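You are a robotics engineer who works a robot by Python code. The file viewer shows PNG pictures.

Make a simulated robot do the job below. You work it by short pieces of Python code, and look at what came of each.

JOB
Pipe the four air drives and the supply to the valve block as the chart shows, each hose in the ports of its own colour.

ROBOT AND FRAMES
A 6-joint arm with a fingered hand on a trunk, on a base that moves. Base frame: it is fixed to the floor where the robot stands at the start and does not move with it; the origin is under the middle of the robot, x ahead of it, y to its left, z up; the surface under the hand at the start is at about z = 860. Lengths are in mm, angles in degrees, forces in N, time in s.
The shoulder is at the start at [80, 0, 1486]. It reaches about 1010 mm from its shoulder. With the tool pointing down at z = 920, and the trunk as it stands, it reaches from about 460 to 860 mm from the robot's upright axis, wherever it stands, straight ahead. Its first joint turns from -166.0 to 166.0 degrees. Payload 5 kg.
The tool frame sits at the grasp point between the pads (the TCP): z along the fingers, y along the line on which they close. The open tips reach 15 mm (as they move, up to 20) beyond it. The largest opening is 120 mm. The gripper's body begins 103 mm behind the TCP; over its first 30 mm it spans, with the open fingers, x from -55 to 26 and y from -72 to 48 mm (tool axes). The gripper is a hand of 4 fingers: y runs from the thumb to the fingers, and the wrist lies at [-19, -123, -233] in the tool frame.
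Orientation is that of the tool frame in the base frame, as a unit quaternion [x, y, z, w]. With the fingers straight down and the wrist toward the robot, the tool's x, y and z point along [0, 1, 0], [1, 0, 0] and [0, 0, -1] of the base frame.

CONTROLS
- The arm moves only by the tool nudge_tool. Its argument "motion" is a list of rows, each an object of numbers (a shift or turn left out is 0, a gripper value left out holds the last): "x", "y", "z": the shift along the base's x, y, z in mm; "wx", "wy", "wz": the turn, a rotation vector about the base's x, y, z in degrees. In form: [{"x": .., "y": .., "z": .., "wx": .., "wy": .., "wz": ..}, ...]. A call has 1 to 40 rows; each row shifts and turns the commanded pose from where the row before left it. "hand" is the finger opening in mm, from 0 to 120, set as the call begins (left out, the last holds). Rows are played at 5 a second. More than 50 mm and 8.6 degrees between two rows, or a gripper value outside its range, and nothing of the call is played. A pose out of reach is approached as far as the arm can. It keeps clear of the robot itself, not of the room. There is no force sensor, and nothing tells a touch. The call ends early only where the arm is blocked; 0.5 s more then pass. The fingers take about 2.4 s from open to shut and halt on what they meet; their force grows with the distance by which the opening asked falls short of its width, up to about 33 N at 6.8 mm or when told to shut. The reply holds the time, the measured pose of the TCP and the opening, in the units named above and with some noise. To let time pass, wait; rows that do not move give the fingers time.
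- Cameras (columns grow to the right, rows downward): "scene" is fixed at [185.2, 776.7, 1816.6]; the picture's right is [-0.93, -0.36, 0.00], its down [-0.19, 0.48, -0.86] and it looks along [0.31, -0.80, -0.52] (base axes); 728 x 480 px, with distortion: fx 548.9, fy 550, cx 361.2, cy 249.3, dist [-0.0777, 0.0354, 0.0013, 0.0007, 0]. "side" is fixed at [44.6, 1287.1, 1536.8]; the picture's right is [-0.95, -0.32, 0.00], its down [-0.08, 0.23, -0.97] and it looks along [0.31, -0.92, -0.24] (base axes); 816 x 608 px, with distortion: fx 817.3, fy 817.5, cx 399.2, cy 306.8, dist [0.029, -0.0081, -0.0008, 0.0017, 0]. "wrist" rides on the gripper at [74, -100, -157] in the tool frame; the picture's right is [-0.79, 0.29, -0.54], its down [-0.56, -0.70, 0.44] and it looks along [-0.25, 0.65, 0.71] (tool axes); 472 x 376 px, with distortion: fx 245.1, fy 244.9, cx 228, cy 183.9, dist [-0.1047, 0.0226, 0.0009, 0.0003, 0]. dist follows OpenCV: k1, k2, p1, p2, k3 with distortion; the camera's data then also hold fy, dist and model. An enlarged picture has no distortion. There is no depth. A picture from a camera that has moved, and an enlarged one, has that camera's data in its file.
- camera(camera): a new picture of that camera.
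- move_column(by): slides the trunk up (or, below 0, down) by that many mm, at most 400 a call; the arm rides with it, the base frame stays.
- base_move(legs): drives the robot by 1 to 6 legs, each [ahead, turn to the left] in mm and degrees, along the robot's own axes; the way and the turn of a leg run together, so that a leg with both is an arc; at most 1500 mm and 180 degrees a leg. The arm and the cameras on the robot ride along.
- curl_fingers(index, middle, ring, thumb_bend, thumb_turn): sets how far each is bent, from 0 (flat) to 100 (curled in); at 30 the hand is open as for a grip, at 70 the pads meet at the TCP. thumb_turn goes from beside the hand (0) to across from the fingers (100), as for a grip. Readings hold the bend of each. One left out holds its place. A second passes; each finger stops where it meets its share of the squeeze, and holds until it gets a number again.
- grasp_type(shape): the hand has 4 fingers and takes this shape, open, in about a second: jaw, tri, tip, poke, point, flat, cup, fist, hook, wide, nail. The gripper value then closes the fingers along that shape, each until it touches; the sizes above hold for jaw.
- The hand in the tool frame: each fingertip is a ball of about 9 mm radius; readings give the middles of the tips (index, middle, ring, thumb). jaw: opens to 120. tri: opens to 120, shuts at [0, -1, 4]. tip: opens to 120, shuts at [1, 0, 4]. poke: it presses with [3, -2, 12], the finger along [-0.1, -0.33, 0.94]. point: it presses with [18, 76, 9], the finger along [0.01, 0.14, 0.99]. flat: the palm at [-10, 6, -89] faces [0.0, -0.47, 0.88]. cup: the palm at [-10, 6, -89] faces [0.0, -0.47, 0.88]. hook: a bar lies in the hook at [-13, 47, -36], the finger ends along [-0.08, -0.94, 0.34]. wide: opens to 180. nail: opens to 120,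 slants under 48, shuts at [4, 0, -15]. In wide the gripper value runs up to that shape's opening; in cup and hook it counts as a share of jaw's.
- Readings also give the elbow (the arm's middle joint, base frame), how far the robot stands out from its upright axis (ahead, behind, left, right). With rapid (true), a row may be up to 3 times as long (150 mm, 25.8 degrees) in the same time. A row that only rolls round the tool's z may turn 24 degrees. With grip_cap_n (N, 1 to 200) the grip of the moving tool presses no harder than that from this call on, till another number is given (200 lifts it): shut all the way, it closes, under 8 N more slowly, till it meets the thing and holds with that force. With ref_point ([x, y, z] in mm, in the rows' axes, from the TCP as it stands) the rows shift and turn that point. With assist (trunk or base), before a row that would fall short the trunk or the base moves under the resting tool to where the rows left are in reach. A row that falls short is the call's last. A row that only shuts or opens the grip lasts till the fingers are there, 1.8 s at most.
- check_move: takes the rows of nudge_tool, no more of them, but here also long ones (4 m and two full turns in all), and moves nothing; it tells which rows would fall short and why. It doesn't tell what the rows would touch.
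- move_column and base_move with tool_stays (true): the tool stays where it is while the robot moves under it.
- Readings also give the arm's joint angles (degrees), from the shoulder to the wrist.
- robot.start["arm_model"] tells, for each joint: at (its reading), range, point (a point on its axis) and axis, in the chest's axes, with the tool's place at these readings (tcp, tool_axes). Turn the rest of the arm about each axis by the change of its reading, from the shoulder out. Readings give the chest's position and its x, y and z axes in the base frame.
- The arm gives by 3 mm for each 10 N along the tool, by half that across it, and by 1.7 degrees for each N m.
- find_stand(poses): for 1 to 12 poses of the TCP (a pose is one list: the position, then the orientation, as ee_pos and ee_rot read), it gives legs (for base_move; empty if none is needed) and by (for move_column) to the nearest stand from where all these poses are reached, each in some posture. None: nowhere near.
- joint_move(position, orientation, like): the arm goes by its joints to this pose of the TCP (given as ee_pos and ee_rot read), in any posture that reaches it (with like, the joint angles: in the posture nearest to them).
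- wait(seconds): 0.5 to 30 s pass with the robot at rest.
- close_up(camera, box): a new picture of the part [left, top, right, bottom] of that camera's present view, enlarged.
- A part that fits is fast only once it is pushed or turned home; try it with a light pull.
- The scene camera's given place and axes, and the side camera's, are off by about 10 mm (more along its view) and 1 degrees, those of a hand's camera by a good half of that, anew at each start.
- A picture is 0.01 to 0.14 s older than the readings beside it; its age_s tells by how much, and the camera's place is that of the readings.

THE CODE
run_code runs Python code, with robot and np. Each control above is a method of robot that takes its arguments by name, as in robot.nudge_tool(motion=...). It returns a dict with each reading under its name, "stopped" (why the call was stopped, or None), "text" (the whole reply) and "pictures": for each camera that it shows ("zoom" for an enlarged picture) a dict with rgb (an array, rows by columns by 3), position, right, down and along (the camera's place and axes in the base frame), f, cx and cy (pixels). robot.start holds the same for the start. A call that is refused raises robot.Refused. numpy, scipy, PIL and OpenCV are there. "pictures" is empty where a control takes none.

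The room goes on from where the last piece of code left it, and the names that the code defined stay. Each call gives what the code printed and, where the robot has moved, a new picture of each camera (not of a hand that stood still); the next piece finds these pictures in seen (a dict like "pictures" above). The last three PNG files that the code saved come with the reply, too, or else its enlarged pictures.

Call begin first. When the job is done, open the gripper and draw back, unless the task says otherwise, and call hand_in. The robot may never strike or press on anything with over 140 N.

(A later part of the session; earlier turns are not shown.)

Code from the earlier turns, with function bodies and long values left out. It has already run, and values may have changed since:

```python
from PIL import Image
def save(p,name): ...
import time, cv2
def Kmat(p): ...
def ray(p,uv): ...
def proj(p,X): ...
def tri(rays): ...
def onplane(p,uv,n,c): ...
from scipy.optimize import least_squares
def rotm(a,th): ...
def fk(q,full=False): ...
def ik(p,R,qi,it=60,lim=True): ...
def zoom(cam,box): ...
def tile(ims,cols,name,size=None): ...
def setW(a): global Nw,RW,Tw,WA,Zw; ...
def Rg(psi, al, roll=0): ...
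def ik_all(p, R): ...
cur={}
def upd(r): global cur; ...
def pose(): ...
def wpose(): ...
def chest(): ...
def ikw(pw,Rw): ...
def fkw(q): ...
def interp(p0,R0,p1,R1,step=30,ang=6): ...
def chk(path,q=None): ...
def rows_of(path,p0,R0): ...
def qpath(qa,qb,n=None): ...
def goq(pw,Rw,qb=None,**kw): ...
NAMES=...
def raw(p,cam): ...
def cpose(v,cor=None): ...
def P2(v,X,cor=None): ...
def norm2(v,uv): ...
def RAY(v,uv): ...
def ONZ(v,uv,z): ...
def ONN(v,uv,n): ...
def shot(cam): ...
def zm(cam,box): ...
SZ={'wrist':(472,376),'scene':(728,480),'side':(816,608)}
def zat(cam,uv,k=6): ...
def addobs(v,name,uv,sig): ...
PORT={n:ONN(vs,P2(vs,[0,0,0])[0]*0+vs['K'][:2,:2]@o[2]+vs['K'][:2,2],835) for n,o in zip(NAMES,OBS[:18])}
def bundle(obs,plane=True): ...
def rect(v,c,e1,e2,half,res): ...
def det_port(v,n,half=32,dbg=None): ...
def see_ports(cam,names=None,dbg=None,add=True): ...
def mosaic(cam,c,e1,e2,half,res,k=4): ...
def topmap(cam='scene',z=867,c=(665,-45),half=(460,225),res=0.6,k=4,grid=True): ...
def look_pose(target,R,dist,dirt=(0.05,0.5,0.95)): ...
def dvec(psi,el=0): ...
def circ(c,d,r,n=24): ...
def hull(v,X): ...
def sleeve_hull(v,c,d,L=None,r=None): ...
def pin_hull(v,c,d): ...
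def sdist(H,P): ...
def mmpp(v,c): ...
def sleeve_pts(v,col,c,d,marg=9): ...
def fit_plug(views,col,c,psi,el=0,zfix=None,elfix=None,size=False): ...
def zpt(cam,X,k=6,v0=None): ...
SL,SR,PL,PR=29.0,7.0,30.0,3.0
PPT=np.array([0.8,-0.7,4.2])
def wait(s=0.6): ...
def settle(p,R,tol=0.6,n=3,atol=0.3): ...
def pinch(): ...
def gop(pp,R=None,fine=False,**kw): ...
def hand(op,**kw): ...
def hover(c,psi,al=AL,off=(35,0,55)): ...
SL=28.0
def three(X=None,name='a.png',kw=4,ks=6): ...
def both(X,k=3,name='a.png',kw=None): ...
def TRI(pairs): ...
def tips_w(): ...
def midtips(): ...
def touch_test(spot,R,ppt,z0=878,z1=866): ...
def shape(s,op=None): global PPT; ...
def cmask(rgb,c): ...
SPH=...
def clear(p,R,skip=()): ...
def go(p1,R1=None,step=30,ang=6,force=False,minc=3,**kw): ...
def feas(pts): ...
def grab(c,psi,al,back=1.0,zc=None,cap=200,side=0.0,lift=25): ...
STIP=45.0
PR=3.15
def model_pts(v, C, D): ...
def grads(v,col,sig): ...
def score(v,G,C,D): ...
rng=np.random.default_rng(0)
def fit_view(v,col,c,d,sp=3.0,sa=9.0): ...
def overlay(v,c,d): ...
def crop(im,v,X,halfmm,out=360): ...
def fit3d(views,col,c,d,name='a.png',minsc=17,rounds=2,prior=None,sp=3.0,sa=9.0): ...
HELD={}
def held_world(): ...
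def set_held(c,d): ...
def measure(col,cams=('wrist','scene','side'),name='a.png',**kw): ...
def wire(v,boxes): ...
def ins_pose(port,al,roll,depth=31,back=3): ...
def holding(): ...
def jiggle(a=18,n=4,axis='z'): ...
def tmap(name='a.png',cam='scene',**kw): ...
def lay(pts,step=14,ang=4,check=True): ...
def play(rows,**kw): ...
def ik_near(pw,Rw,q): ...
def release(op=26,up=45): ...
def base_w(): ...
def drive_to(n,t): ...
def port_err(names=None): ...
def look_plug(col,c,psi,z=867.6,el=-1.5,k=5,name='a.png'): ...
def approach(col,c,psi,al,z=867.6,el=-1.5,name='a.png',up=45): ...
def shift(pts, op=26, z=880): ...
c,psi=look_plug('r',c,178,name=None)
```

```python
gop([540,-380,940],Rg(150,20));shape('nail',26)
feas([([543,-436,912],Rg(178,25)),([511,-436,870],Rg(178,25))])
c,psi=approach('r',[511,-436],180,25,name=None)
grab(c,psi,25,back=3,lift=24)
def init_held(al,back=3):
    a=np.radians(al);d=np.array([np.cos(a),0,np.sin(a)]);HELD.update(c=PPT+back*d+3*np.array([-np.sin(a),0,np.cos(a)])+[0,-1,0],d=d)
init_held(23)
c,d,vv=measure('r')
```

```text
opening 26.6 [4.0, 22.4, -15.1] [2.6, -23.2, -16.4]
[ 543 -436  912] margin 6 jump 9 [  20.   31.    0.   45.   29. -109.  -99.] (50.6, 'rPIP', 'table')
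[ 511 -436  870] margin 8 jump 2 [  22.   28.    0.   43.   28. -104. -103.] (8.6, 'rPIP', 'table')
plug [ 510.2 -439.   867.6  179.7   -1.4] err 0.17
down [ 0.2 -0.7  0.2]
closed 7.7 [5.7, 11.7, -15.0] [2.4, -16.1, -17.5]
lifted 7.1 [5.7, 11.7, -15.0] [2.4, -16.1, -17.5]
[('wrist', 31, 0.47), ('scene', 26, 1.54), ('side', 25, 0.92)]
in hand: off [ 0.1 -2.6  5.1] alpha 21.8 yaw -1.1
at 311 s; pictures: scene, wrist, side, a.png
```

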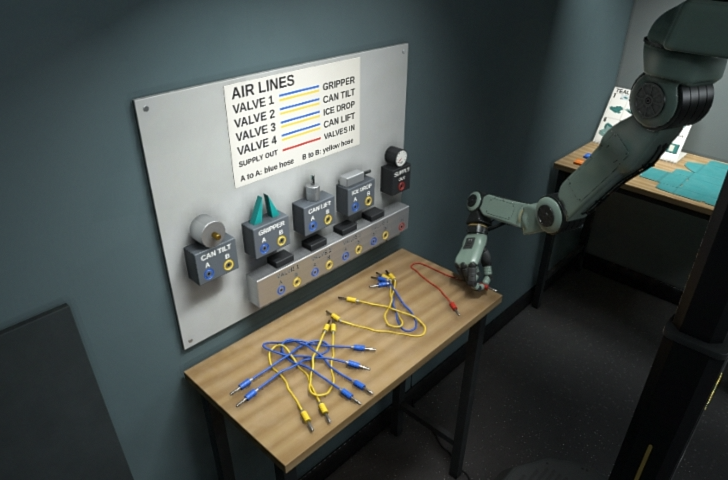

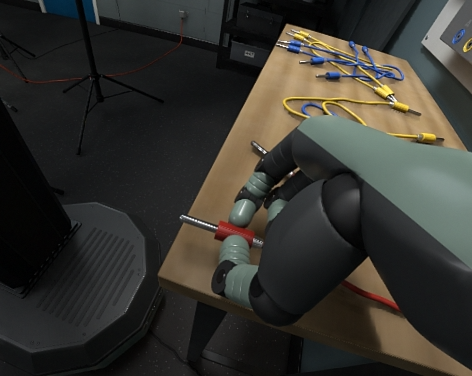

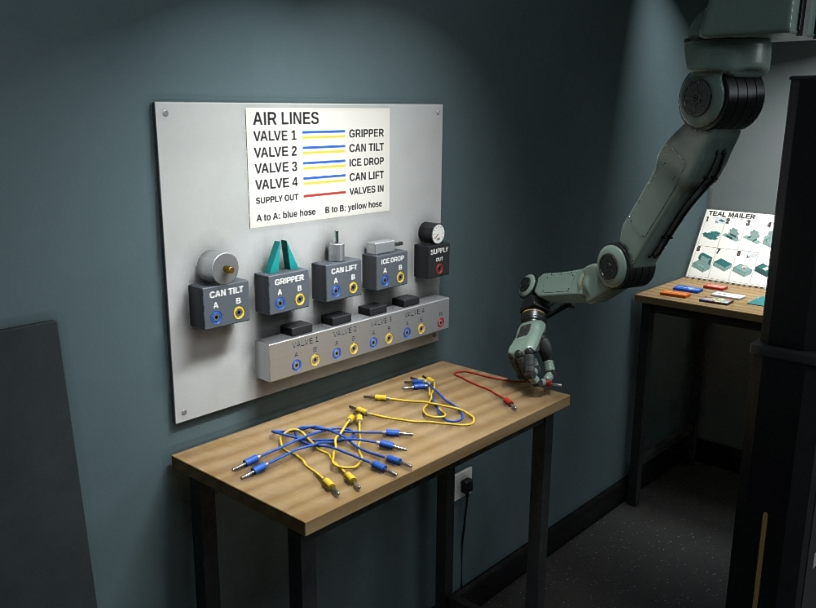

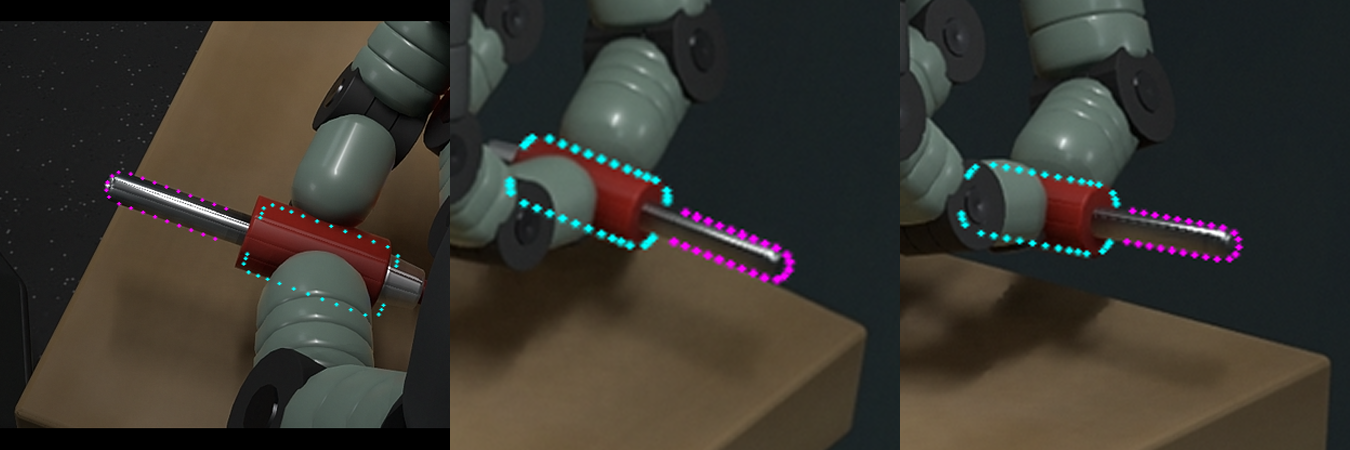

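```python
P=[([520,-425,940],Rg(150,25)),([560,-400,1030],Rg(100,28)),([640,-390,1050],Rg(50,28)),([710,-405,1000],Rg(10,25))]
feas(P);lay(P,step=14,ang=5);wait(0.8);print(cur['opening'])
a=both([680,-400,920],3.5,'b.png')
c,d,vv=measure('r')
```

```text
[ 520 -425  940] margin 5 jump 6 [  27.   15.    0.   75.   40. -108.  -72.] (41.3, 'rPIP', 'table')
[ 560 -400 1030] margin 9 jump 6 [ 28.   0.   0. 107.  42. -89. -22.] (88.5, 'rPIP', 'table')
[ 640 -390 1050] margin 13 jump 9 [  6.  -4.   0. 115.  -1. -67.  43.] (127.9, 'iPIP', 'sup')
[ 710 -405 1000] margin 15 jump 9 [ -8.  11.   0.  91. -37. -78.  97.] (98.2, 'iPIP', 'valve')
6.4
[('wrist', 23, 0.0), ('scene', 13, 2.54), ('side', 8, 2.98)]
in hand: off [ 0.5 -2.5  6. ] alpha 23.7 yaw 1.9
at 319 s; pictures: scene, wrist, side, b.png, a.png
```

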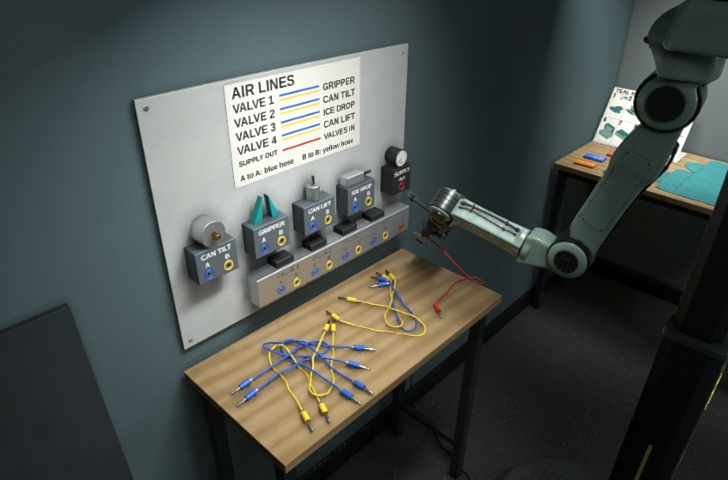

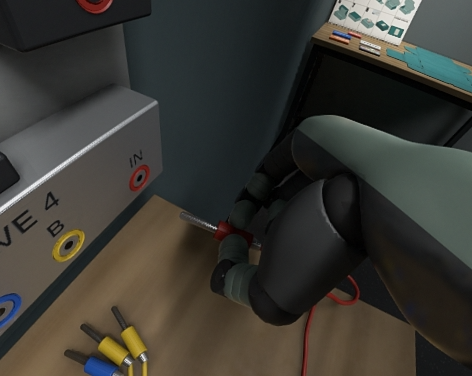

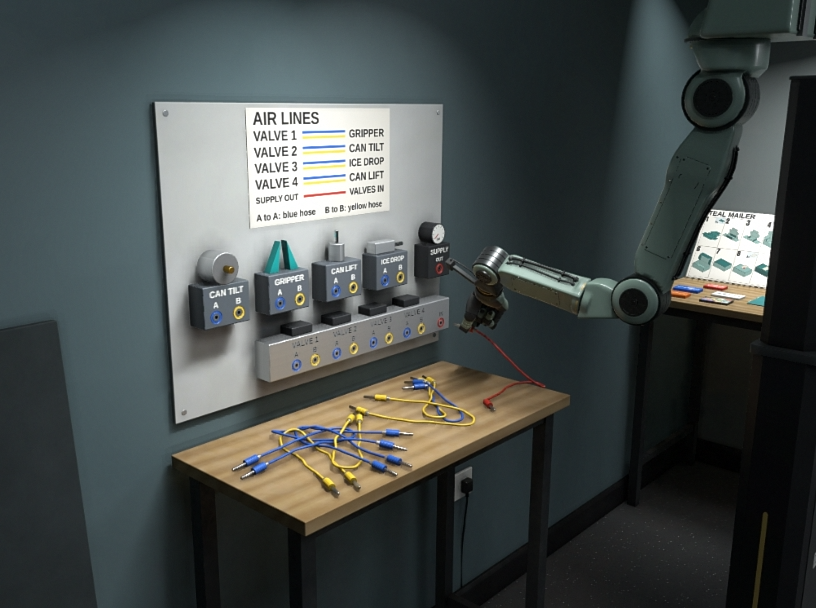

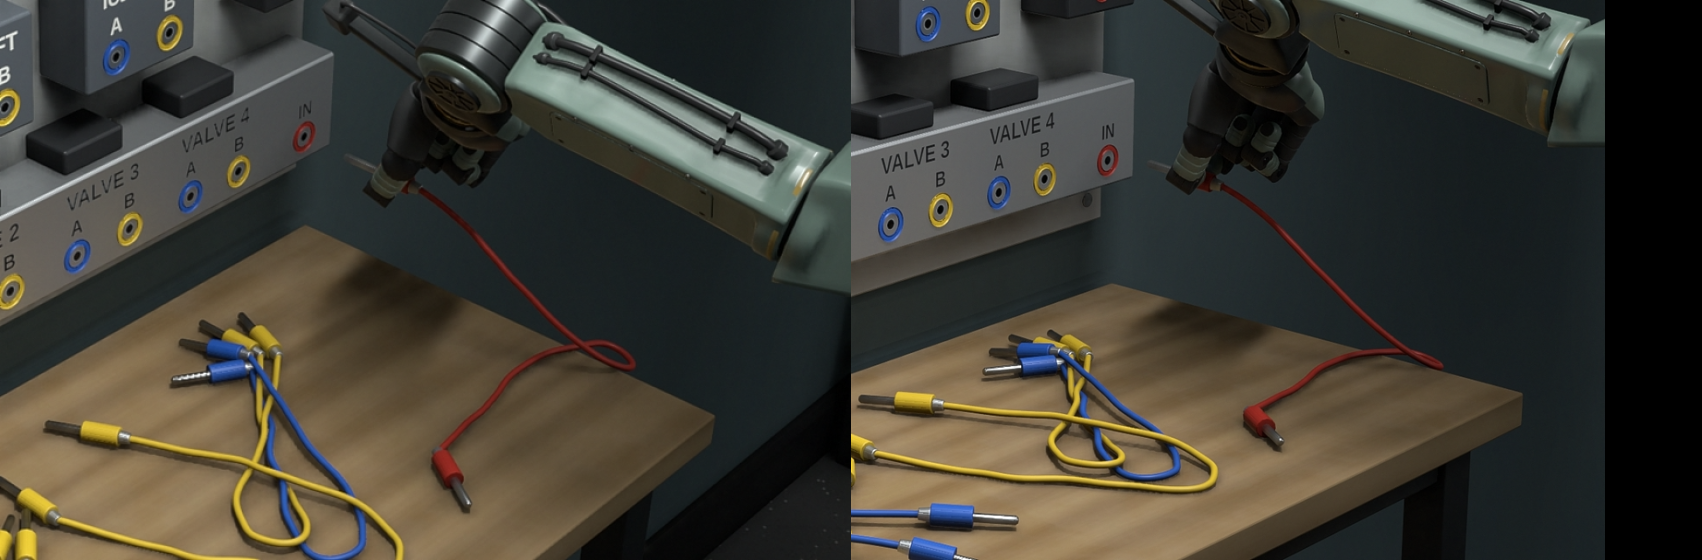

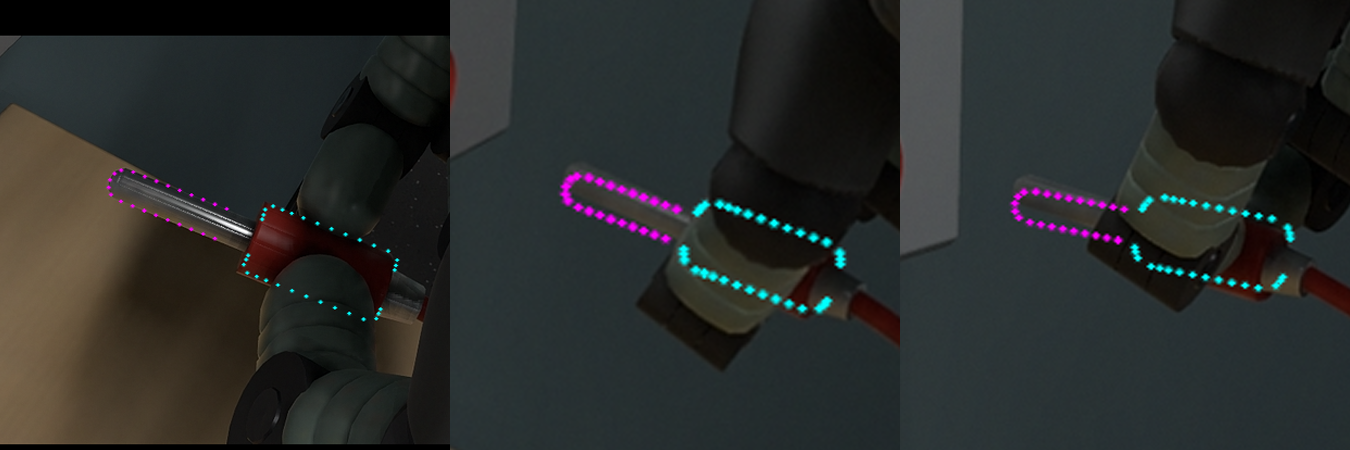

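```python
def score(v,G,C,D,parts=False):
    a,n,kind=model_pts(v,C,D);x=a[...,0].astype(np.float32);y=a[...,1].astype(np.float32)
    gx=cv2.remap(G[0],x,y,cv2.INTER_LINEAR);gy=cv2.remap(G[1],x,y,cv2.INTER_LINEAR)
    gn=gx*n[...,:1]+gy*n[...,1:];gt=gx*n[...,1:]-gy*n[...,:1]
    e=np.maximum(0,np.linalg.norm(gn[...,:3],axis=2)-np.linalg.norm(gt[...,:3],axis=2));s0=e/(e+(8 if v['cam']=='wrist' else 4))
    s1=np.clip(-gn[...,3],0,1)
    w=np.ones((kind==0).sum());w[-5:]=1.5
    A=(s0[:,kind==0]*w).sum(1)*1.6;B=s1[:,kind==1].sum(1)*(0.7 if v['cam']=='wrist' else 0.35)
    return (A,B) if parts else A+B
def enh(im):
    g=im.astype(np.float32)/255;m=np.percentile(g.max(2),90);k=min(2.5,0.75/max(m,0.05))
    return (np.clip(g*max(1,k),0,1)*255).astype(np.uint8)
def fit3d(views,col,c,d,name='a.png',minsc=15,rounds=2,prior=None,sp=3.0,sa=9.0):
    c=np.array(c,float);d=np.array(d,float);c0,d0=c.copy(),d.copy()
    for rd in range(rounds):
        F=[(v,)+fit_view(v,col,c,d,*((sp,sa) if rd==0 else (1.8,4))) for v in views]
        good=[f for f in F if f[3]>minsc]
        def res(x):
            D=x[3:]/np.linalg.norm(x[3:]);r=[(np.linalg.norm(x[3:])-1)*100]
            for v,C_,D_,s_ in good:
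                W=v['cam']=='wrist'
                m=mmpp(v,C_);a=P2(v,[x[:3]+D*42,x[:3]+D*8]);b=P2(v,[C_+D_*42,C_+D_*8]);e=(a-b)*m
                u=(b[0]-b[1])/np.linalg.norm(b[0]-b[1]);nn=np.array([-u[1],u[0]]);de=e[0]-e[1]
                r+=[e[0]@nn/(0.2 if W else 0.5),e[0]@u/(0.3 if W else 1.0),de@nn/(0.2 if W else 1.0),de@u/(0.6 if W else 3)]
            r+=list((x[:3]-c0)/5)+list((D-d0)/0.2)
            if prior is not None: r+=prior(x[:3],D)
            return np.array(r)
        s=least_squares(res,np.r_[c,d],loss='soft_l1',f_scale=2);c=s.x[:3];d=s.x[3:]/np.linalg.norm(s.x[3:])
    info=[(v['cam'],round(s_),round(float(np.linalg.norm(P2(v,c+d*42)-P2(v,C_+D_*42))*mmpp(v,c)),2)) for v,C_,D_,s_ in F]
    if name: tile([ovl(v,c,d) for v in views],len(views),name)
    return c,d,info
def ovl(v,c,d,half=42,out=420,extra=None):
    X=c+d*22;u=P2(v,X)[0];h=half/mmpp(v,X);k=out/(2*h)
    im=enh(crop(v['rgb'],v,X,half,out)).copy();a,n,kind=model_pts(v,np.array([c]),np.array([d]))
    f=lambda p:tuple(np.round(((p-u)*k+out/2)*16).astype(int).tolist())
    for p,kk in zip(a[0],kind): cv2.circle(im,f(p),17,(255,0,255) if kk==0 else (0,255,255),-1,cv2.LINE_AA,4)
    if extra is not None:
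        for p in P2(v,extra): cv2.circle(im,f(p),14,(0,255,0),-1,cv2.LINE_AA,4)
    return im
def hand_prior():
    p,R=wpose();F=np.array(cur['fingertips']);ym=(F[0,1]+F[3,1])/2
    def pr(C,D):
        c=R.T@(C-p)-PPT;d=R.T@D;up=np.cross([0,1,0],d)
        return [(c[1]-(-1.2))/1.5,(c@up+3.0)/1.2,d[1]/0.08]
    return pr
c,d=held_world()
c,d,info=fit3d(vv,'r',c,d,prior=hand_prior(),sp=3.5);print(info);set_held(c,d)
```

```text
[('wrist', 28, 0.05), ('scene', 25, 0.27), ('side', 18, 0.23)]
in hand: off [ 0.  -2.8  5.2] alpha 18.9 yaw -0.9
at 319 s; pictures: a.png
```

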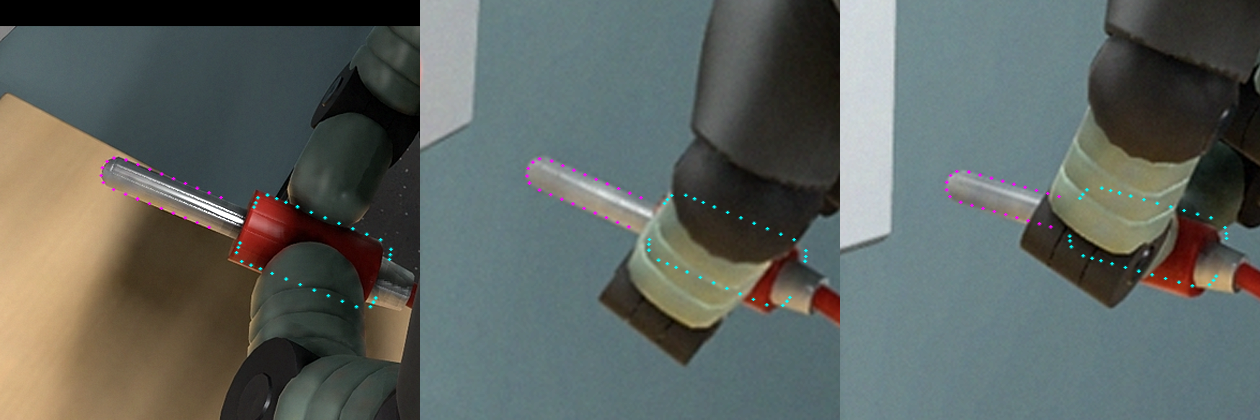

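```python
def tip_w():
    c,d=held_world();return c+d*STIP
def go_tip(X,R,fine=False,**kw):
    p=np.array(X,float)-R@(HELD['c']+HELD['d']*STIP);r=go(p,R,**kw)
    if fine: settle(p,R)
    return r
def prepivot(t,al_h=42,al_goal=33):
    R=Rg(0,al_h);D=HELD['d'];a0=np.degrees(np.arctan2(D[2],D[0]))
    go_tip([790,t,960],R,step=15,ang=4);go_tip([823,t,961],R,step=8,fine=True)
    a=np.radians(al_goal);d1=np.array([np.cos(a),D[1],np.sin(a)]);d1/=np.linalg.norm(d1)
    p,_=wpose();ztip=(p+R@(HELD['c']+d1*(STIP-1.5)))[2]
    dz=(971-3.1)-ztip;print('raise',round(dz,1))
    n=int(dz/2.5)+1;play([dict(z=dz/n)]*n+[{}]*2)
    v=zpt('side',[815,t,968],6)
    play([dict(z=-4)]*2);HELD['d']=d1
    go(wpose()[0]+[-35,0,0],step=12);return v
HELD['d']=np.array([np.cos(np.radians(16)),0,np.sin(np.radians(16))])
v=prepivot(-405);save(v,'b.png')
go_tip([775,-414,990],Rg(10,32),step=12);wait(0.8)
def measure(col,cams=('wrist','scene','side'),name='a.png',**kw):
    c,d=held_world();vs_=[zpt(k,c+d*15,3.6 if k=='wrist' else 6) for k in cams]
    c,d,info=fit3d(vs_,col,c,d,name,prior=hand_prior(),**kw);print(info);set_held(c,d);return c,d,vs_
c,d,vv=measure('r',sp=4,sa=12)
```

```text
raise 20.6
[('wrist', 20, 0.16), ('scene', 22, 1.03), ('side', 16, 0.97)]
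in hand: off [ 0.2 -2.7  5.4] alpha 28.6 yaw -0.9
at 331 s; pictures: scene, wrist, side, b.png, a.png
```

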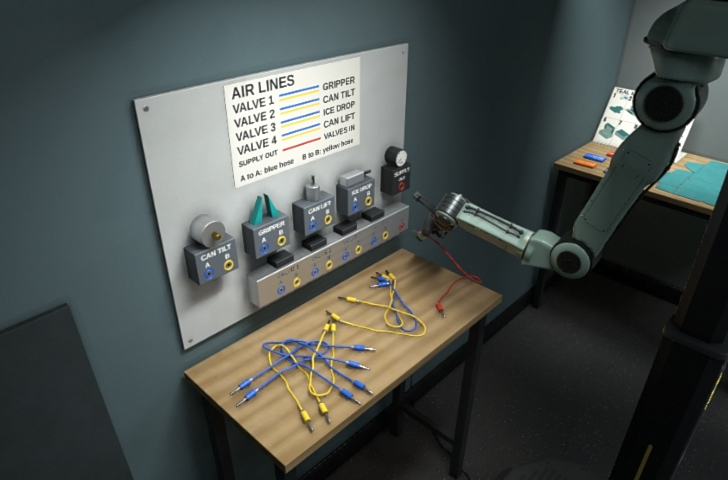

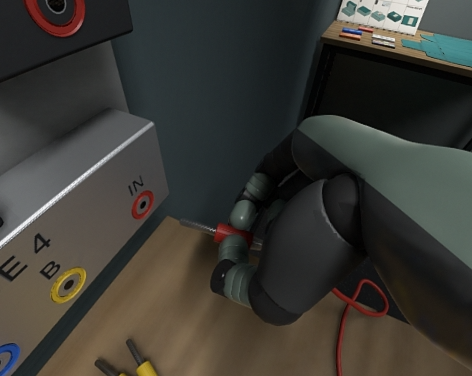

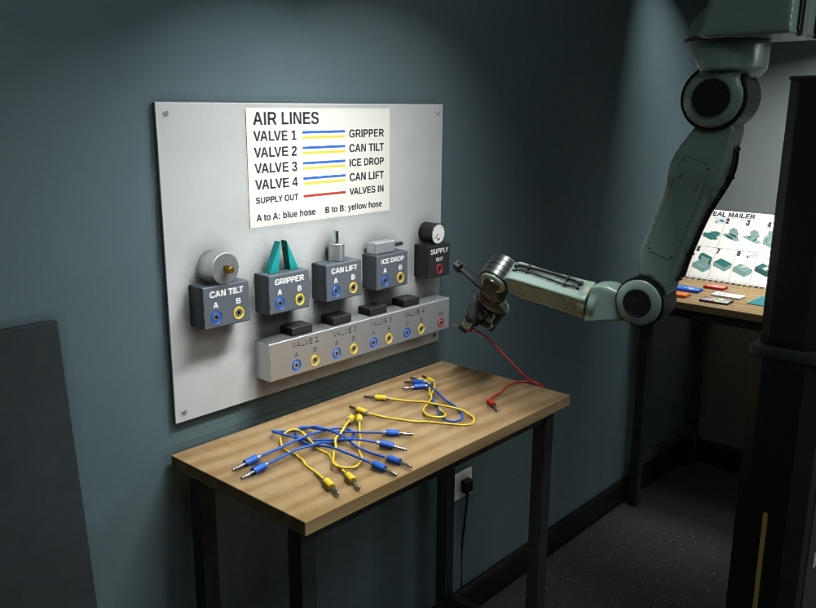

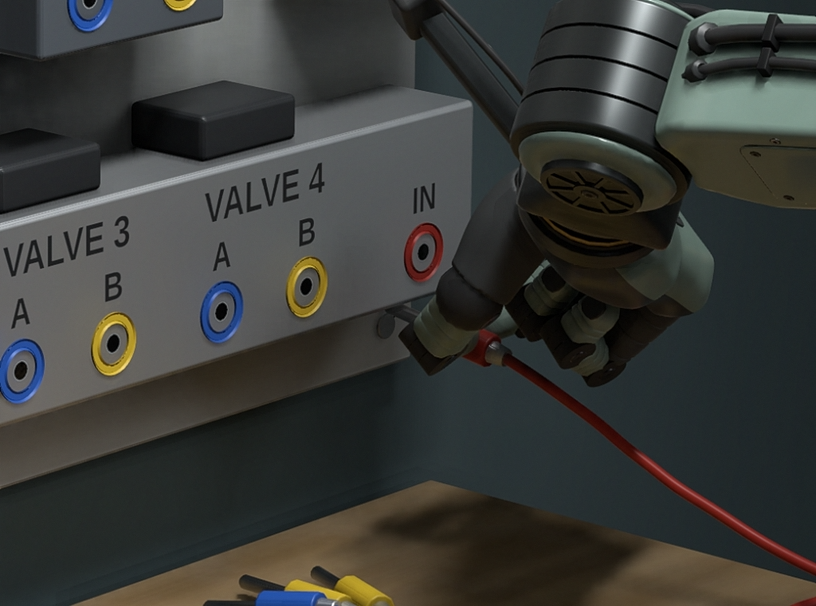

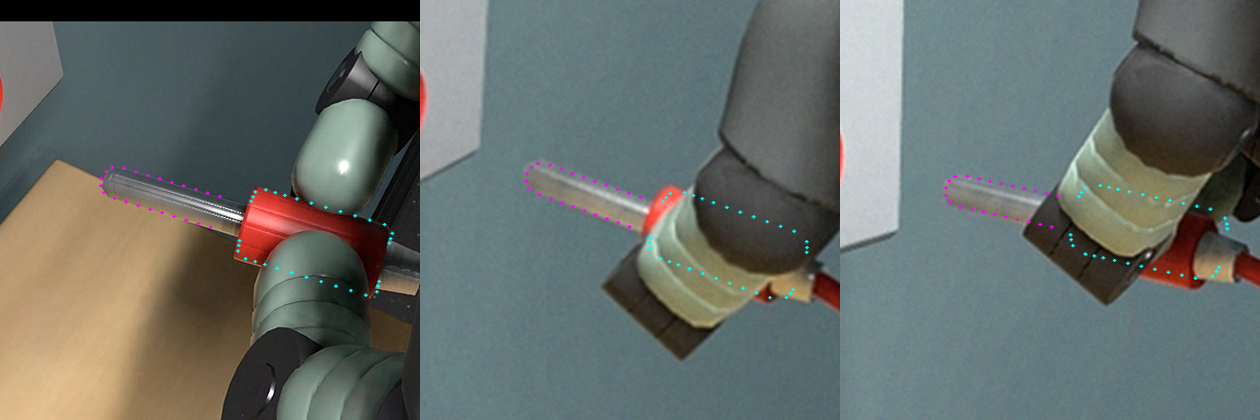

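```python
STIP=44.0
def model_pts(v,C,D):
    o,M=cpose(v);w=C-o;w/=np.linalg.norm(w,axis=1)[:,None]
    U=np.cross(D,w);U/=np.linalg.norm(U,axis=1)[:,None];Vv=np.cross(U,D)
    sg=np.sign((D*w).sum(1))[:,None]
    E=np.cross(w,U);E*=np.sign((E*D).sum(1))[:,None]
    P=[];Nn=[];kind=[]
    for s,r in ((-17.5,4.2),(-20.5,3.8)):
        for k in(-1,1): P.append(C+D*s+k*r*U);Nn.append(k*U);kind.append(0)
    for s in np.linspace(20,STIP-3.5,9):
        for k in(-1,1): P.append(C+D*s+k*PR*U);Nn.append(k*U);kind.append(0)
    for a in np.radians([-55,-28,0,28,55]):
        n=np.cos(a)*E+np.sin(a)*U;P.append(C+D*(STIP-2.9)+n*3.2);Nn.append(n);kind.append(0)
    for s in (12.5,10.5,8.5,6,3,0,-3,-6,-9,-12):
        for k in(-1,1): P.append(C+D*s+k*SR*U);Nn.append(k*U);kind.append(1)
    for a in np.radians([-60,-45,-35,35,45,60]):
        P.append(C+D*SL/2+(np.cos(a)*(-sg)*Vv+np.sin(a)*U)*(SR-0.2));Nn.append(E+0.3*np.sin(a)*U);kind.append(1)
        P.append(C-D*SL/2+(np.cos(a)*(sg)*Vv+np.sin(a)*U)*(SR-0.2));Nn.append(-E+0.3*np.sin(a)*U);kind.append(1)
    P=np.stack(P,1);Nn=np.stack(Nn,1);sh=P.shape[:2]
    a=P2(v,P.reshape(-1,3)).reshape(sh+(2,));b=P2(v,(P+Nn*0.5).reshape(-1,3)).reshape(sh+(2,))-a
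    return a,b/(np.linalg.norm(b,axis=2)[...,None]+1e-9),np.array(kind)
FILLED=set()
def wrist_fix(v0,maxn=3):
    o,M=cpose(v0);W,H=SZ['wrist'];rays=[];cand=[]
    for n in NAMES:
        if n in FILLED: continue
        c=(PORT[n]-o)@M;uv=P2(v0,PORT[n])[0]
        if c[2]>0 and np.hypot(c[0],c[1])/c[2]<1.25 and 14<uv[0]<W-14 and 14<uv[1]<H-14: cand.append((np.linalg.norm(PORT[n]-pinch()),n,uv,c[2]))
    used=[]
    for _,n,uv,z in sorted(cand,key=lambda x:x[0])[:5]:
        v=zat('wrist',uv,float(np.clip(z/45,2.5,6)));v['o'],v['M']=v0['o'],v0['M']
        d=det_port(v,n,half=26)
        if d is None: continue
        rays.append((PORT[n],RAY(v,d[0])[1]));used.append(n)
        if len(used)>=maxn: break
    A=np.eye(3)/1.5**2;b=np.zeros(3)
    for X,u in rays:
        Pm=(np.eye(3)-np.outer(u,u))/0.3**2;A+=Pm;b+=Pm@(X-o)
    return np.linalg.solve(A,b),used
DEL=np.zeros(3)
def servo_measure(col,port=None,cams=('scene','side'),name='a.png',**kw):
    global DEL
    v0=shot('wrist');p,R=wpose();dl,used=wrist_fix(v0)
    if used: DEL=dl
    c=p+DEL+R@HELD['c'];d=R@HELD['d']
    vw=zat('wrist',P2(v0,c-DEL+d*15)[0],3.6);vw['o'],vw['M']=v0['o']+RW@DEL,v0['M']
    vs_=[vw]+[zpt(k,c+d*15,6) for k in cams]
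    def pr(C,D):
        cc=R.T@(C-p-DEL)-PPT;dd=R.T@D;up=np.cross(dd,[0,1,0])
        return [(cc[1]+2.0)/1.2,(cc@up-4.0)/1.2,dd[1]/0.08]
    c,d,info=fit3d(vs_,col,c,d,None,prior=pr,**kw)
    HELD['c']=R.T@(c-p-DEL);HELD['d']=R.T@d;D=HELD['d'];tip=c+d*STIP
    ex=None if port is None else np.array([PORT[port]+[-k,0,0] for k in range(0,41,4)])
    if name: tile([ovl(v,c,d,extra=ex) for v in vs_],len(vs_),name)
    print('del',DEL.round(1),used,info,'off',(HELD['c']-PPT).round(1),'al %.1f yaw %.1f'%(np.degrees(np.arctan2(D[2],D[0])),np.degrees(np.arcsin(D[1]))))
    if port: print('  tip-port',(tip-PORT[port]).round(1),'dir t %.1f z %.1f'%tuple(np.degrees(np.arcsin(d[1:]))))
    HELD['p']=p;HELD['R']=R
    return tip,d,vs_
def aligned_R(roll,pitch=0):
    D=HELD['d'];R=Rg(0,np.degrees(np.arctan2(D[2],D[0])));d=R@D
    ax=np.cross(d,[1,0,0]);s=np.linalg.norm(ax)
    if s>1e-6: R=rotm(ax,np.arcsin(s))@R
    return rotm(np.array([1.,0,0]),np.radians(roll))@rotm(np.array([0,-1.,0]),np.radians(pitch))@R
def avg_pose(n=4):
    P=[]
    for i in range(n): upd(robot.camera(camera='wrist'));P.append(wpose()[0])
    return np.mean(P,0),np.std(P,0)
def align(port,stand,roll=0,pitch=0):
    R=aligned_R(roll,pitch);go_tip(PORT[port]+[-stand,0,0]-DEL,R,step=8,ang=3,fine=True);wait(0.6)
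print(avg_pose())
tip,d,vv=servo_measure('r','IN',name='b.png')
align('IN',15,0);print(clear(*wpose()))
tip,d,vv=servo_measure('r','IN')
```

```text
(array([ 732.275, -422.479,  979.4  ]), array([0., 0., 0.]))
del [ 2.4 -2.6  0.5] ['IN', 'V4B'] [('wrist', 23, 0.11), ('scene', 26, 0.54), ('side', 20, 0.79)] off [ 0.7 -2.1  7.2] al 29.1 yaw -0.6
  tip-port [-38.   -0.3   2.4] dir t 10.4 z 2.8
(59.9, 'cam-1-1-1', 'ice')
del [ 1.9 -1.  -0.3] ['IN', 'V4B'] [('wrist', 29, 0.08), ('scene', 22, 1.34), ('side', 20, 3.29)] off [ 0.8 -1.4  7. ] al 31.0 yaw 4.4
  tip-port [-14.8  -2.8  -2.2] dir t -4.9 z -2.0
at 334 s; pictures: scene, wrist, side, b.png, a.png
```

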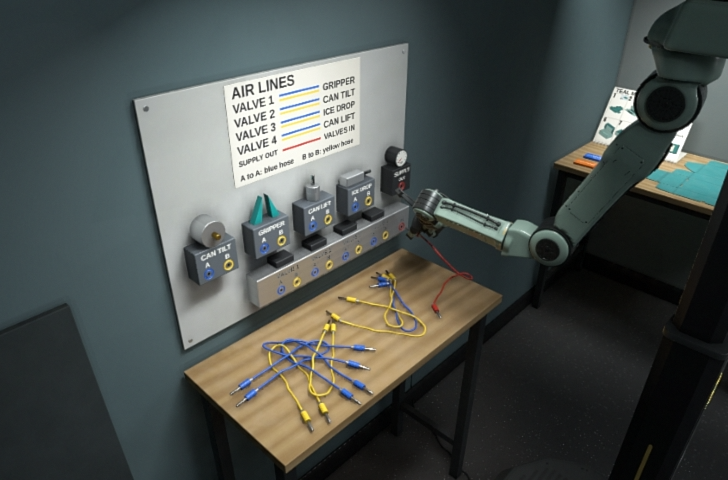

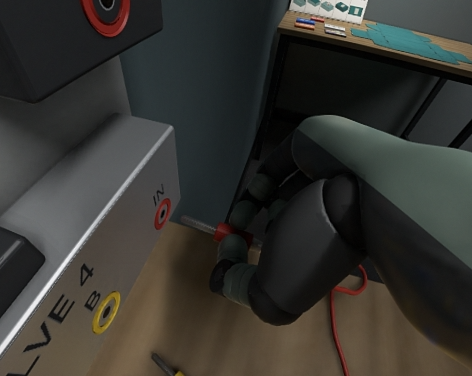

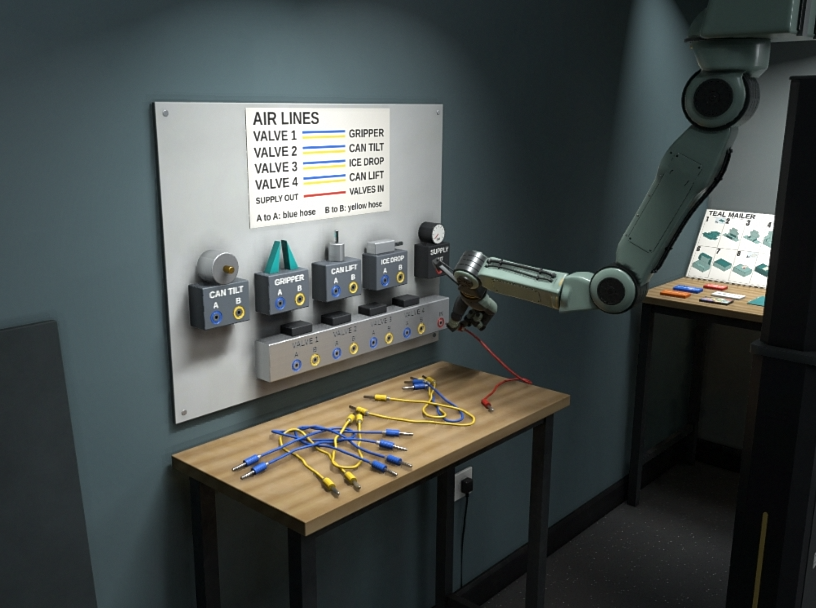

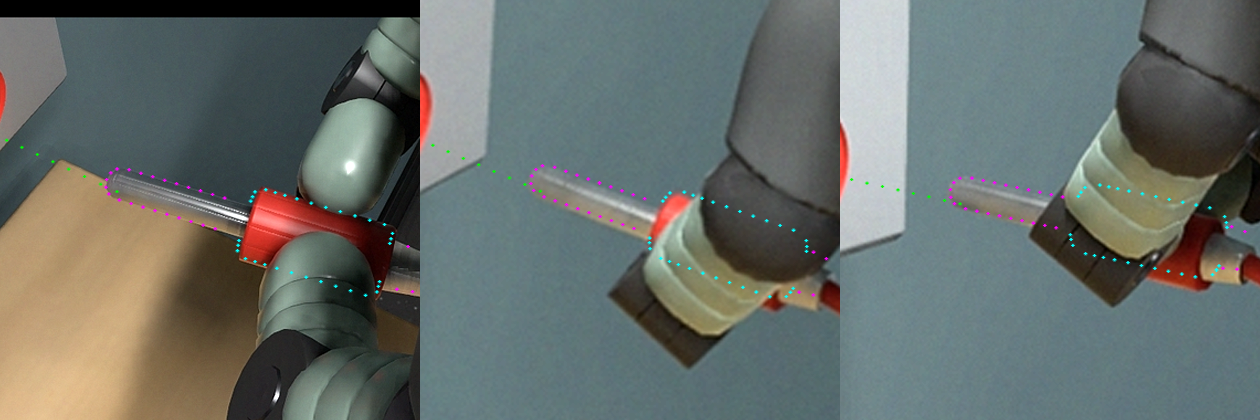

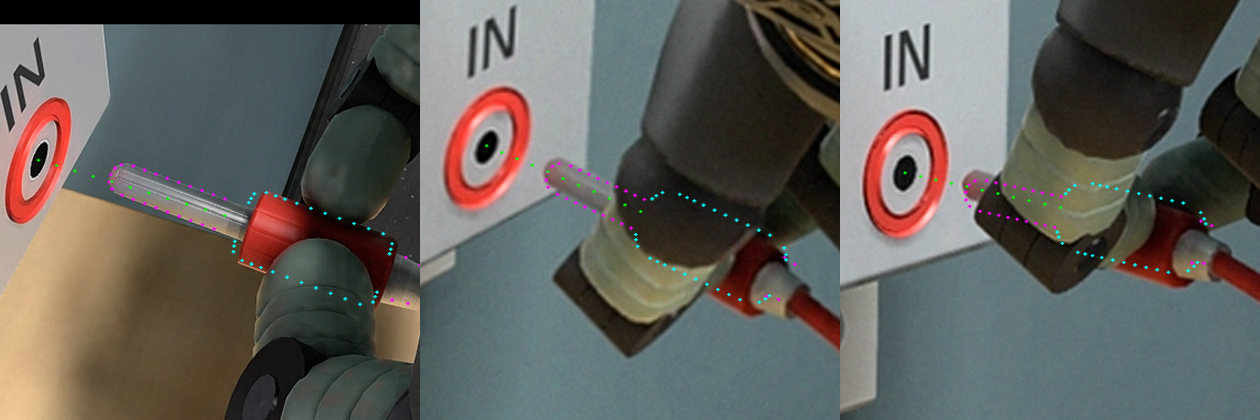

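```python
CAPS=[((3,-17,-17),(2,-43,-23),9.5),((2,-43,-23),(1,-58,-60),12.5),((1,-58,-60),(0,-45,-105),17),((4.5,15,-15),(5,37,-23),9),((5,37,-23),(6,56,-50),10),((-11,38,-43),(-11,2,-48),10),((-34,38,-43),(-34,2,-48),10),((-19,-60,-150),(-19,-123,-233),45)]
def model3(o,C,D):
    w=C-o;w/=np.linalg.norm(w,axis=1)[:,None]
    U=np.cross(D,w);U/=np.linalg.norm(U,axis=1)[:,None];Vv=np.cross(U,D)
    sg=np.sign((D*w).sum(1))[:,None];E=np.cross(w,U);E*=np.sign((E*D).sum(1))[:,None]
    P=[];Nn=[];kind=[];W=[]
    def add(p,n,k,wt): P.append(p);Nn.append(n);kind.append(k);W.append(wt)
    for s,r in ((-18.5,4.1),(-20,3.9),(-21.3,3.7)):
        for k in(-1,1): add(C+D*s+k*r*U,k*U,0,1)
    for s in np.linspace(20,STIP-3,10):
        for k in(-1,1): add(C+D*s+k*PR*U,k*U,0,1)
    for a in np.radians([-55,-28,0,28,55]):
        n=np.cos(a)*E+np.sin(a)*U;add(C+D*(STIP-2.8)+n*3.15,n,0,1.6)
    for s in (12.5,10.5,8.5,6,3,0,-3,-6,-8.5,-10.5,-12.5):
        for k in(-1,1): add(C+D*s+k*SR*U,k*U,1,0.8)
    for a in np.radians([-70,-55,-40,40,55,70]):
        add(C+D*SL/2+(np.cos(a)*(-sg)*Vv+np.sin(a)*U)*(SR-0.2),E+0.5*np.sin(a)*U,1,0.8)
        add(C-D*SL/2+(np.cos(a)*(sg)*Vv+np.sin(a)*U)*(SR-0.2),-E+0.5*np.sin(a)*U,1,0.8)
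    return np.stack(P,1),np.stack(Nn,1),np.array(kind),np.array(W,float)
def visible(o,P,p,R,marg=0.8):
    vis=np.ones(len(P),bool);u=P-o;L=np.linalg.norm(u,axis=1);u=u/L[:,None]
    for a,b,r in CAPS:
        for f in np.linspace(0,1,12):
            S_=p+R@(np.array(a)*(1-f)+np.array(b)*f)-o;al=u@S_;pe=np.sqrt(np.maximum(0,S_@S_-al**2))
            vis&=~((pe<r+marg)&(al<L+2)&(al>r))
    return vis
def jscore(v,G,C,D,vis,off=None,each=False):
    o,M=cpose(v);P,Nn,kind,W=model3(o,C,D);P,Nn,kind,W=P[:,vis],Nn[:,vis],kind[vis],W[vis]
    if not vis.any(): return np.zeros(len(C))
    sh=P.shape[:2];a=P2(v,P.reshape(-1,3)).reshape(sh+(2,))
    n=P2(v,P[0]+Nn[0]*0.5)-a[0];n=(n/(np.linalg.norm(n,axis=1)[:,None]+1e-9))[None]
    if off is not None: a=a+off[:,None,:]/mmpp(v,C[0])
    x=a[...,0].astype(np.float32);y=a[...,1].astype(np.float32)
    gx=cv2.remap(G[0],x,y,cv2.INTER_LINEAR);gy=cv2.remap(G[1],x,y,cv2.INTER_LINEAR)
    gn=gx*n[...,:1]+gy*n[...,1:];gt=gx*n[...,1:]-gy*n[...,:1]
    e=np.maximum(0,np.linalg.norm(gn[...,:3],axis=2)-np.linalg.norm(gt[...,:3],axis=2));s0=e/(e+(8 if v['cam']=='wrist' else 4))
    s=np.where(kind==0,s0*1.3,np.clip(-gn[...,3],0,1))
    return (s*W).sum(1)/(W.sum() if each else 1)
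def jfit(views,col,c,d,p,R,prior,sp=2.0,sa=5.0,so=0.35):
    e1=np.cross(d,[0,0,1.]);e1/=np.linalg.norm(e1);e2=np.cross(d,e1);nv=len(views)
    sd0=np.r_[[sp]*3,[sa]*2,[so]*(2*(nv-1))]
    def mk(X):
        D=d+np.outer(np.tan(np.radians(X[:,3])),e1)+np.outer(np.tan(np.radians(X[:,4])),e2);return c+X[:,:3],D/np.linalg.norm(D,axis=1)[:,None]
    mu=np.zeros(len(sd0));cov=np.diag(sd0**2)
    for sig,n,its in ((1.3,3000,3),(0.7,1200,4),(0.35,800,5)):
        Gs=[grads(v,col,sig/mmpp(v,c)) for v in views];C,D=mk(mu[None])
        vis=[visible(cpose(v)[0],model3(cpose(v)[0],C,D)[0][0],p,R) for v in views]
        for it in range(its):
            X=rng.multivariate_normal(mu,cov,n);X[0]=mu;C,D=mk(X)
            s=-0.2*((X[:,:5]/sd0[:5])**2).sum(1)-0.4*((X[:,5:]/so)**2).sum(1)-0.4*(prior(C,D)**2).sum(1)
            for i,v in enumerate(views): s=s+jscore(v,Gs[i],C,D,vis[i],None if i==0 else X[:,3+2*i:5+2*i])
            el=X[np.argsort(-s)[:50]];mu=el.mean(0);cov=np.cov(el.T)*1.4+np.diag(np.r_[[.15]*3,[.3]*2,[.08]*(2*(nv-1))]**2)*sig*2
    C,D=mk(mu[None])
    info=[(v['cam'],int(vis[i].sum()),round(float(jscore(v,Gs[i],C,D,vis[i],None if i==0 else mu[None,3+2*i:5+2*i],True)[0]),2)) for i,v in enumerate(views)]
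    return C[0],D[0],info
def ovl(v,c,d,half=45,out=420,extra=None,hp=None):
    X=c+d*20;u=P2(v,X)[0];h=half/mmpp(v,X);k=out/(2*h)
    im=enh(crop(v['rgb'],v,X,half,out)).copy();P,_,kind,_=model3(cpose(v)[0],np.array([c]),np.array([d]));P=P[0]
    if hp is not None: m=visible(cpose(v)[0],P,*hp);P,kind=P[m],kind[m]
    f=lambda p:tuple(np.round(((p-u)*k+out/2)*16).astype(int).tolist())
    for p,kk in zip(P2(v,P) if len(P) else [],kind): cv2.circle(im,f(p),17,(255,0,255) if kk==0 else (0,255,255),-1,cv2.LINE_AA,4)
    if extra is not None:
        for p in P2(v,extra): cv2.circle(im,f(p),14,(0,255,0),-1,cv2.LINE_AA,4)
    return im
def servo_measure(col,port=None,cams=('scene','side'),name='a.png',**kw):
    global DEL
    v0=shot('wrist');p,R=wpose();dl,used=wrist_fix(v0)
    if used: DEL=dl
    c=p+DEL+R@HELD['c'];d=R@HELD['d']
    vw=zat('wrist',P2(v0,c-DEL+d*15)[0],3.4);vw['o'],vw['M']=v0['o']+RW@DEL,v0['M']
    vs_=[vw]+[zpt(k,c+d*15,6) for k in cams]
    def pr(C,D):
        cc=(C-p-DEL)@R-PPT;dd=D@R;up=np.cross(dd,[0,1,0])
        return np.stack([(cc[:,1]+2.0)/1.2,((cc*up).sum(1)-4.0)/1.2,dd[:,1]/0.08],1)
    c,d,info=jfit(vs_,col,c,d,p+DEL,R,pr,**kw)
    HELD['c']=R.T@(c-p-DEL);HELD['d']=R.T@d;D=HELD['d'];tip=c+d*STIP
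    ex=None if port is None else np.array([PORT[port]+[-k,0,0] for k in range(0,86,5)])
    if name: tile([ovl(v,c,d,extra=ex,hp=(p+DEL,R)) for v in vs_],len(vs_),name)
    print('del',DEL.round(1),used,info,'off',(HELD['c']-PPT).round(1),'al %.1f yaw %.1f'%(np.degrees(np.arctan2(D[2],D[0])),np.degrees(np.arcsin(D[1]))))
    if port: print('  tip-port',(tip-PORT[port]).round(1),'dir t %.1f z %.1f'%tuple(np.degrees(np.arcsin(d[1:]))))
    return tip,d,vs_
init_held(27);t0=time.time()
for i in range(2): tip,d,vv=servo_measure('r','IN')
print(time.time()-t0)
```

```text
del [ 1.9 -1.  -0.3] ['IN', 'V4B'] [('wrist', 54, 0.55), ('scene', 26, 0.51), ('side', 28, 0.57)] off [-0.7 -0.5  7.9] al 25.1 yaw 0.9
  tip-port [-15.6  -1.    0.9] dir t -1.3 z 3.9
del [ 1.9 -1.  -0.3] ['IN', 'V4B'] [('wrist', 54, 0.56), ('scene', 26, 0.53), ('side', 28, 0.55)] off [-0.7 -0.4  8. ] al 25.0 yaw 0.9
  tip-port [-15.5  -1.    0.9] dir t -1.3 z 4.0
21.99735140800476
at 334 s; pictures: a.png
```

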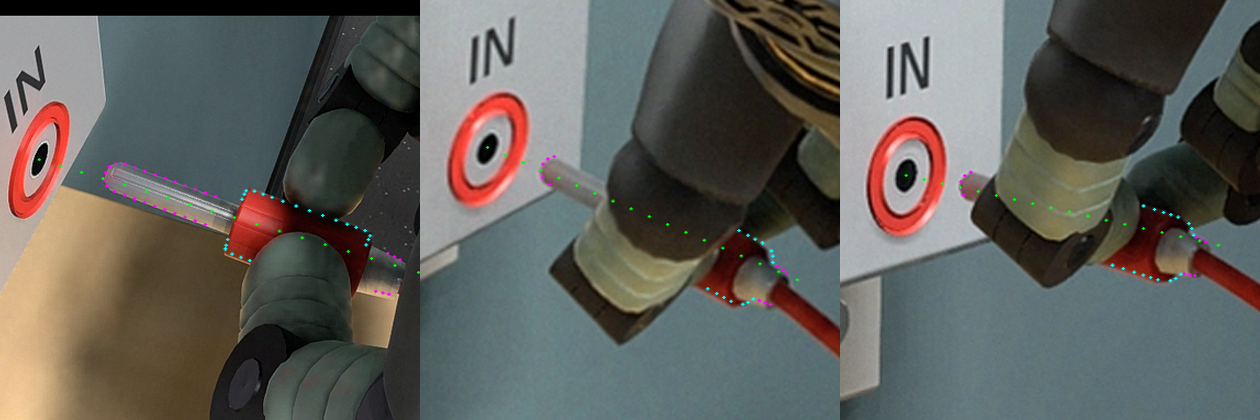

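```python
def home_clear(port,roll,pitch=0):
    R=aligned_R(roll,pitch);p=PORT[port]+[30.5,0,0]-R@(HELD['c']+HELD['d']*STIP);return clear(p,R)
print([(ro,home_clear('IN',ro)) for ro in (-10,-5,0,5,10)])
align('IN',5,0)
tip,d,vv=servo_measure('r','IN',sp=1.2,sa=3)
```

```text
[(-10, (-2.2, 'cam-1-1-1', 'ice')), (-5, (1.5, 'cam-1-1-1', 'ice')), (0, (8.4, 'cam-11-1', 'ice')), (5, (18.5, 'cam1-11', 'sup')), (10, (4.4, 'cam-1-11', 'sup'))]
del [ 1.7 -2.4  0.8] ['IN', 'V4B'] [('wrist', 55, 0.42), ('scene', 30, 0.53), ('side', 34, 0.45)] off [ 0.5 -2.1  9.8] al 20.2 yaw -5.5
  tip-port [-3.9  5.7  4.2] dir t 6.6 z 4.9
at 338 s; pictures: scene, wrist, side, a.png
```

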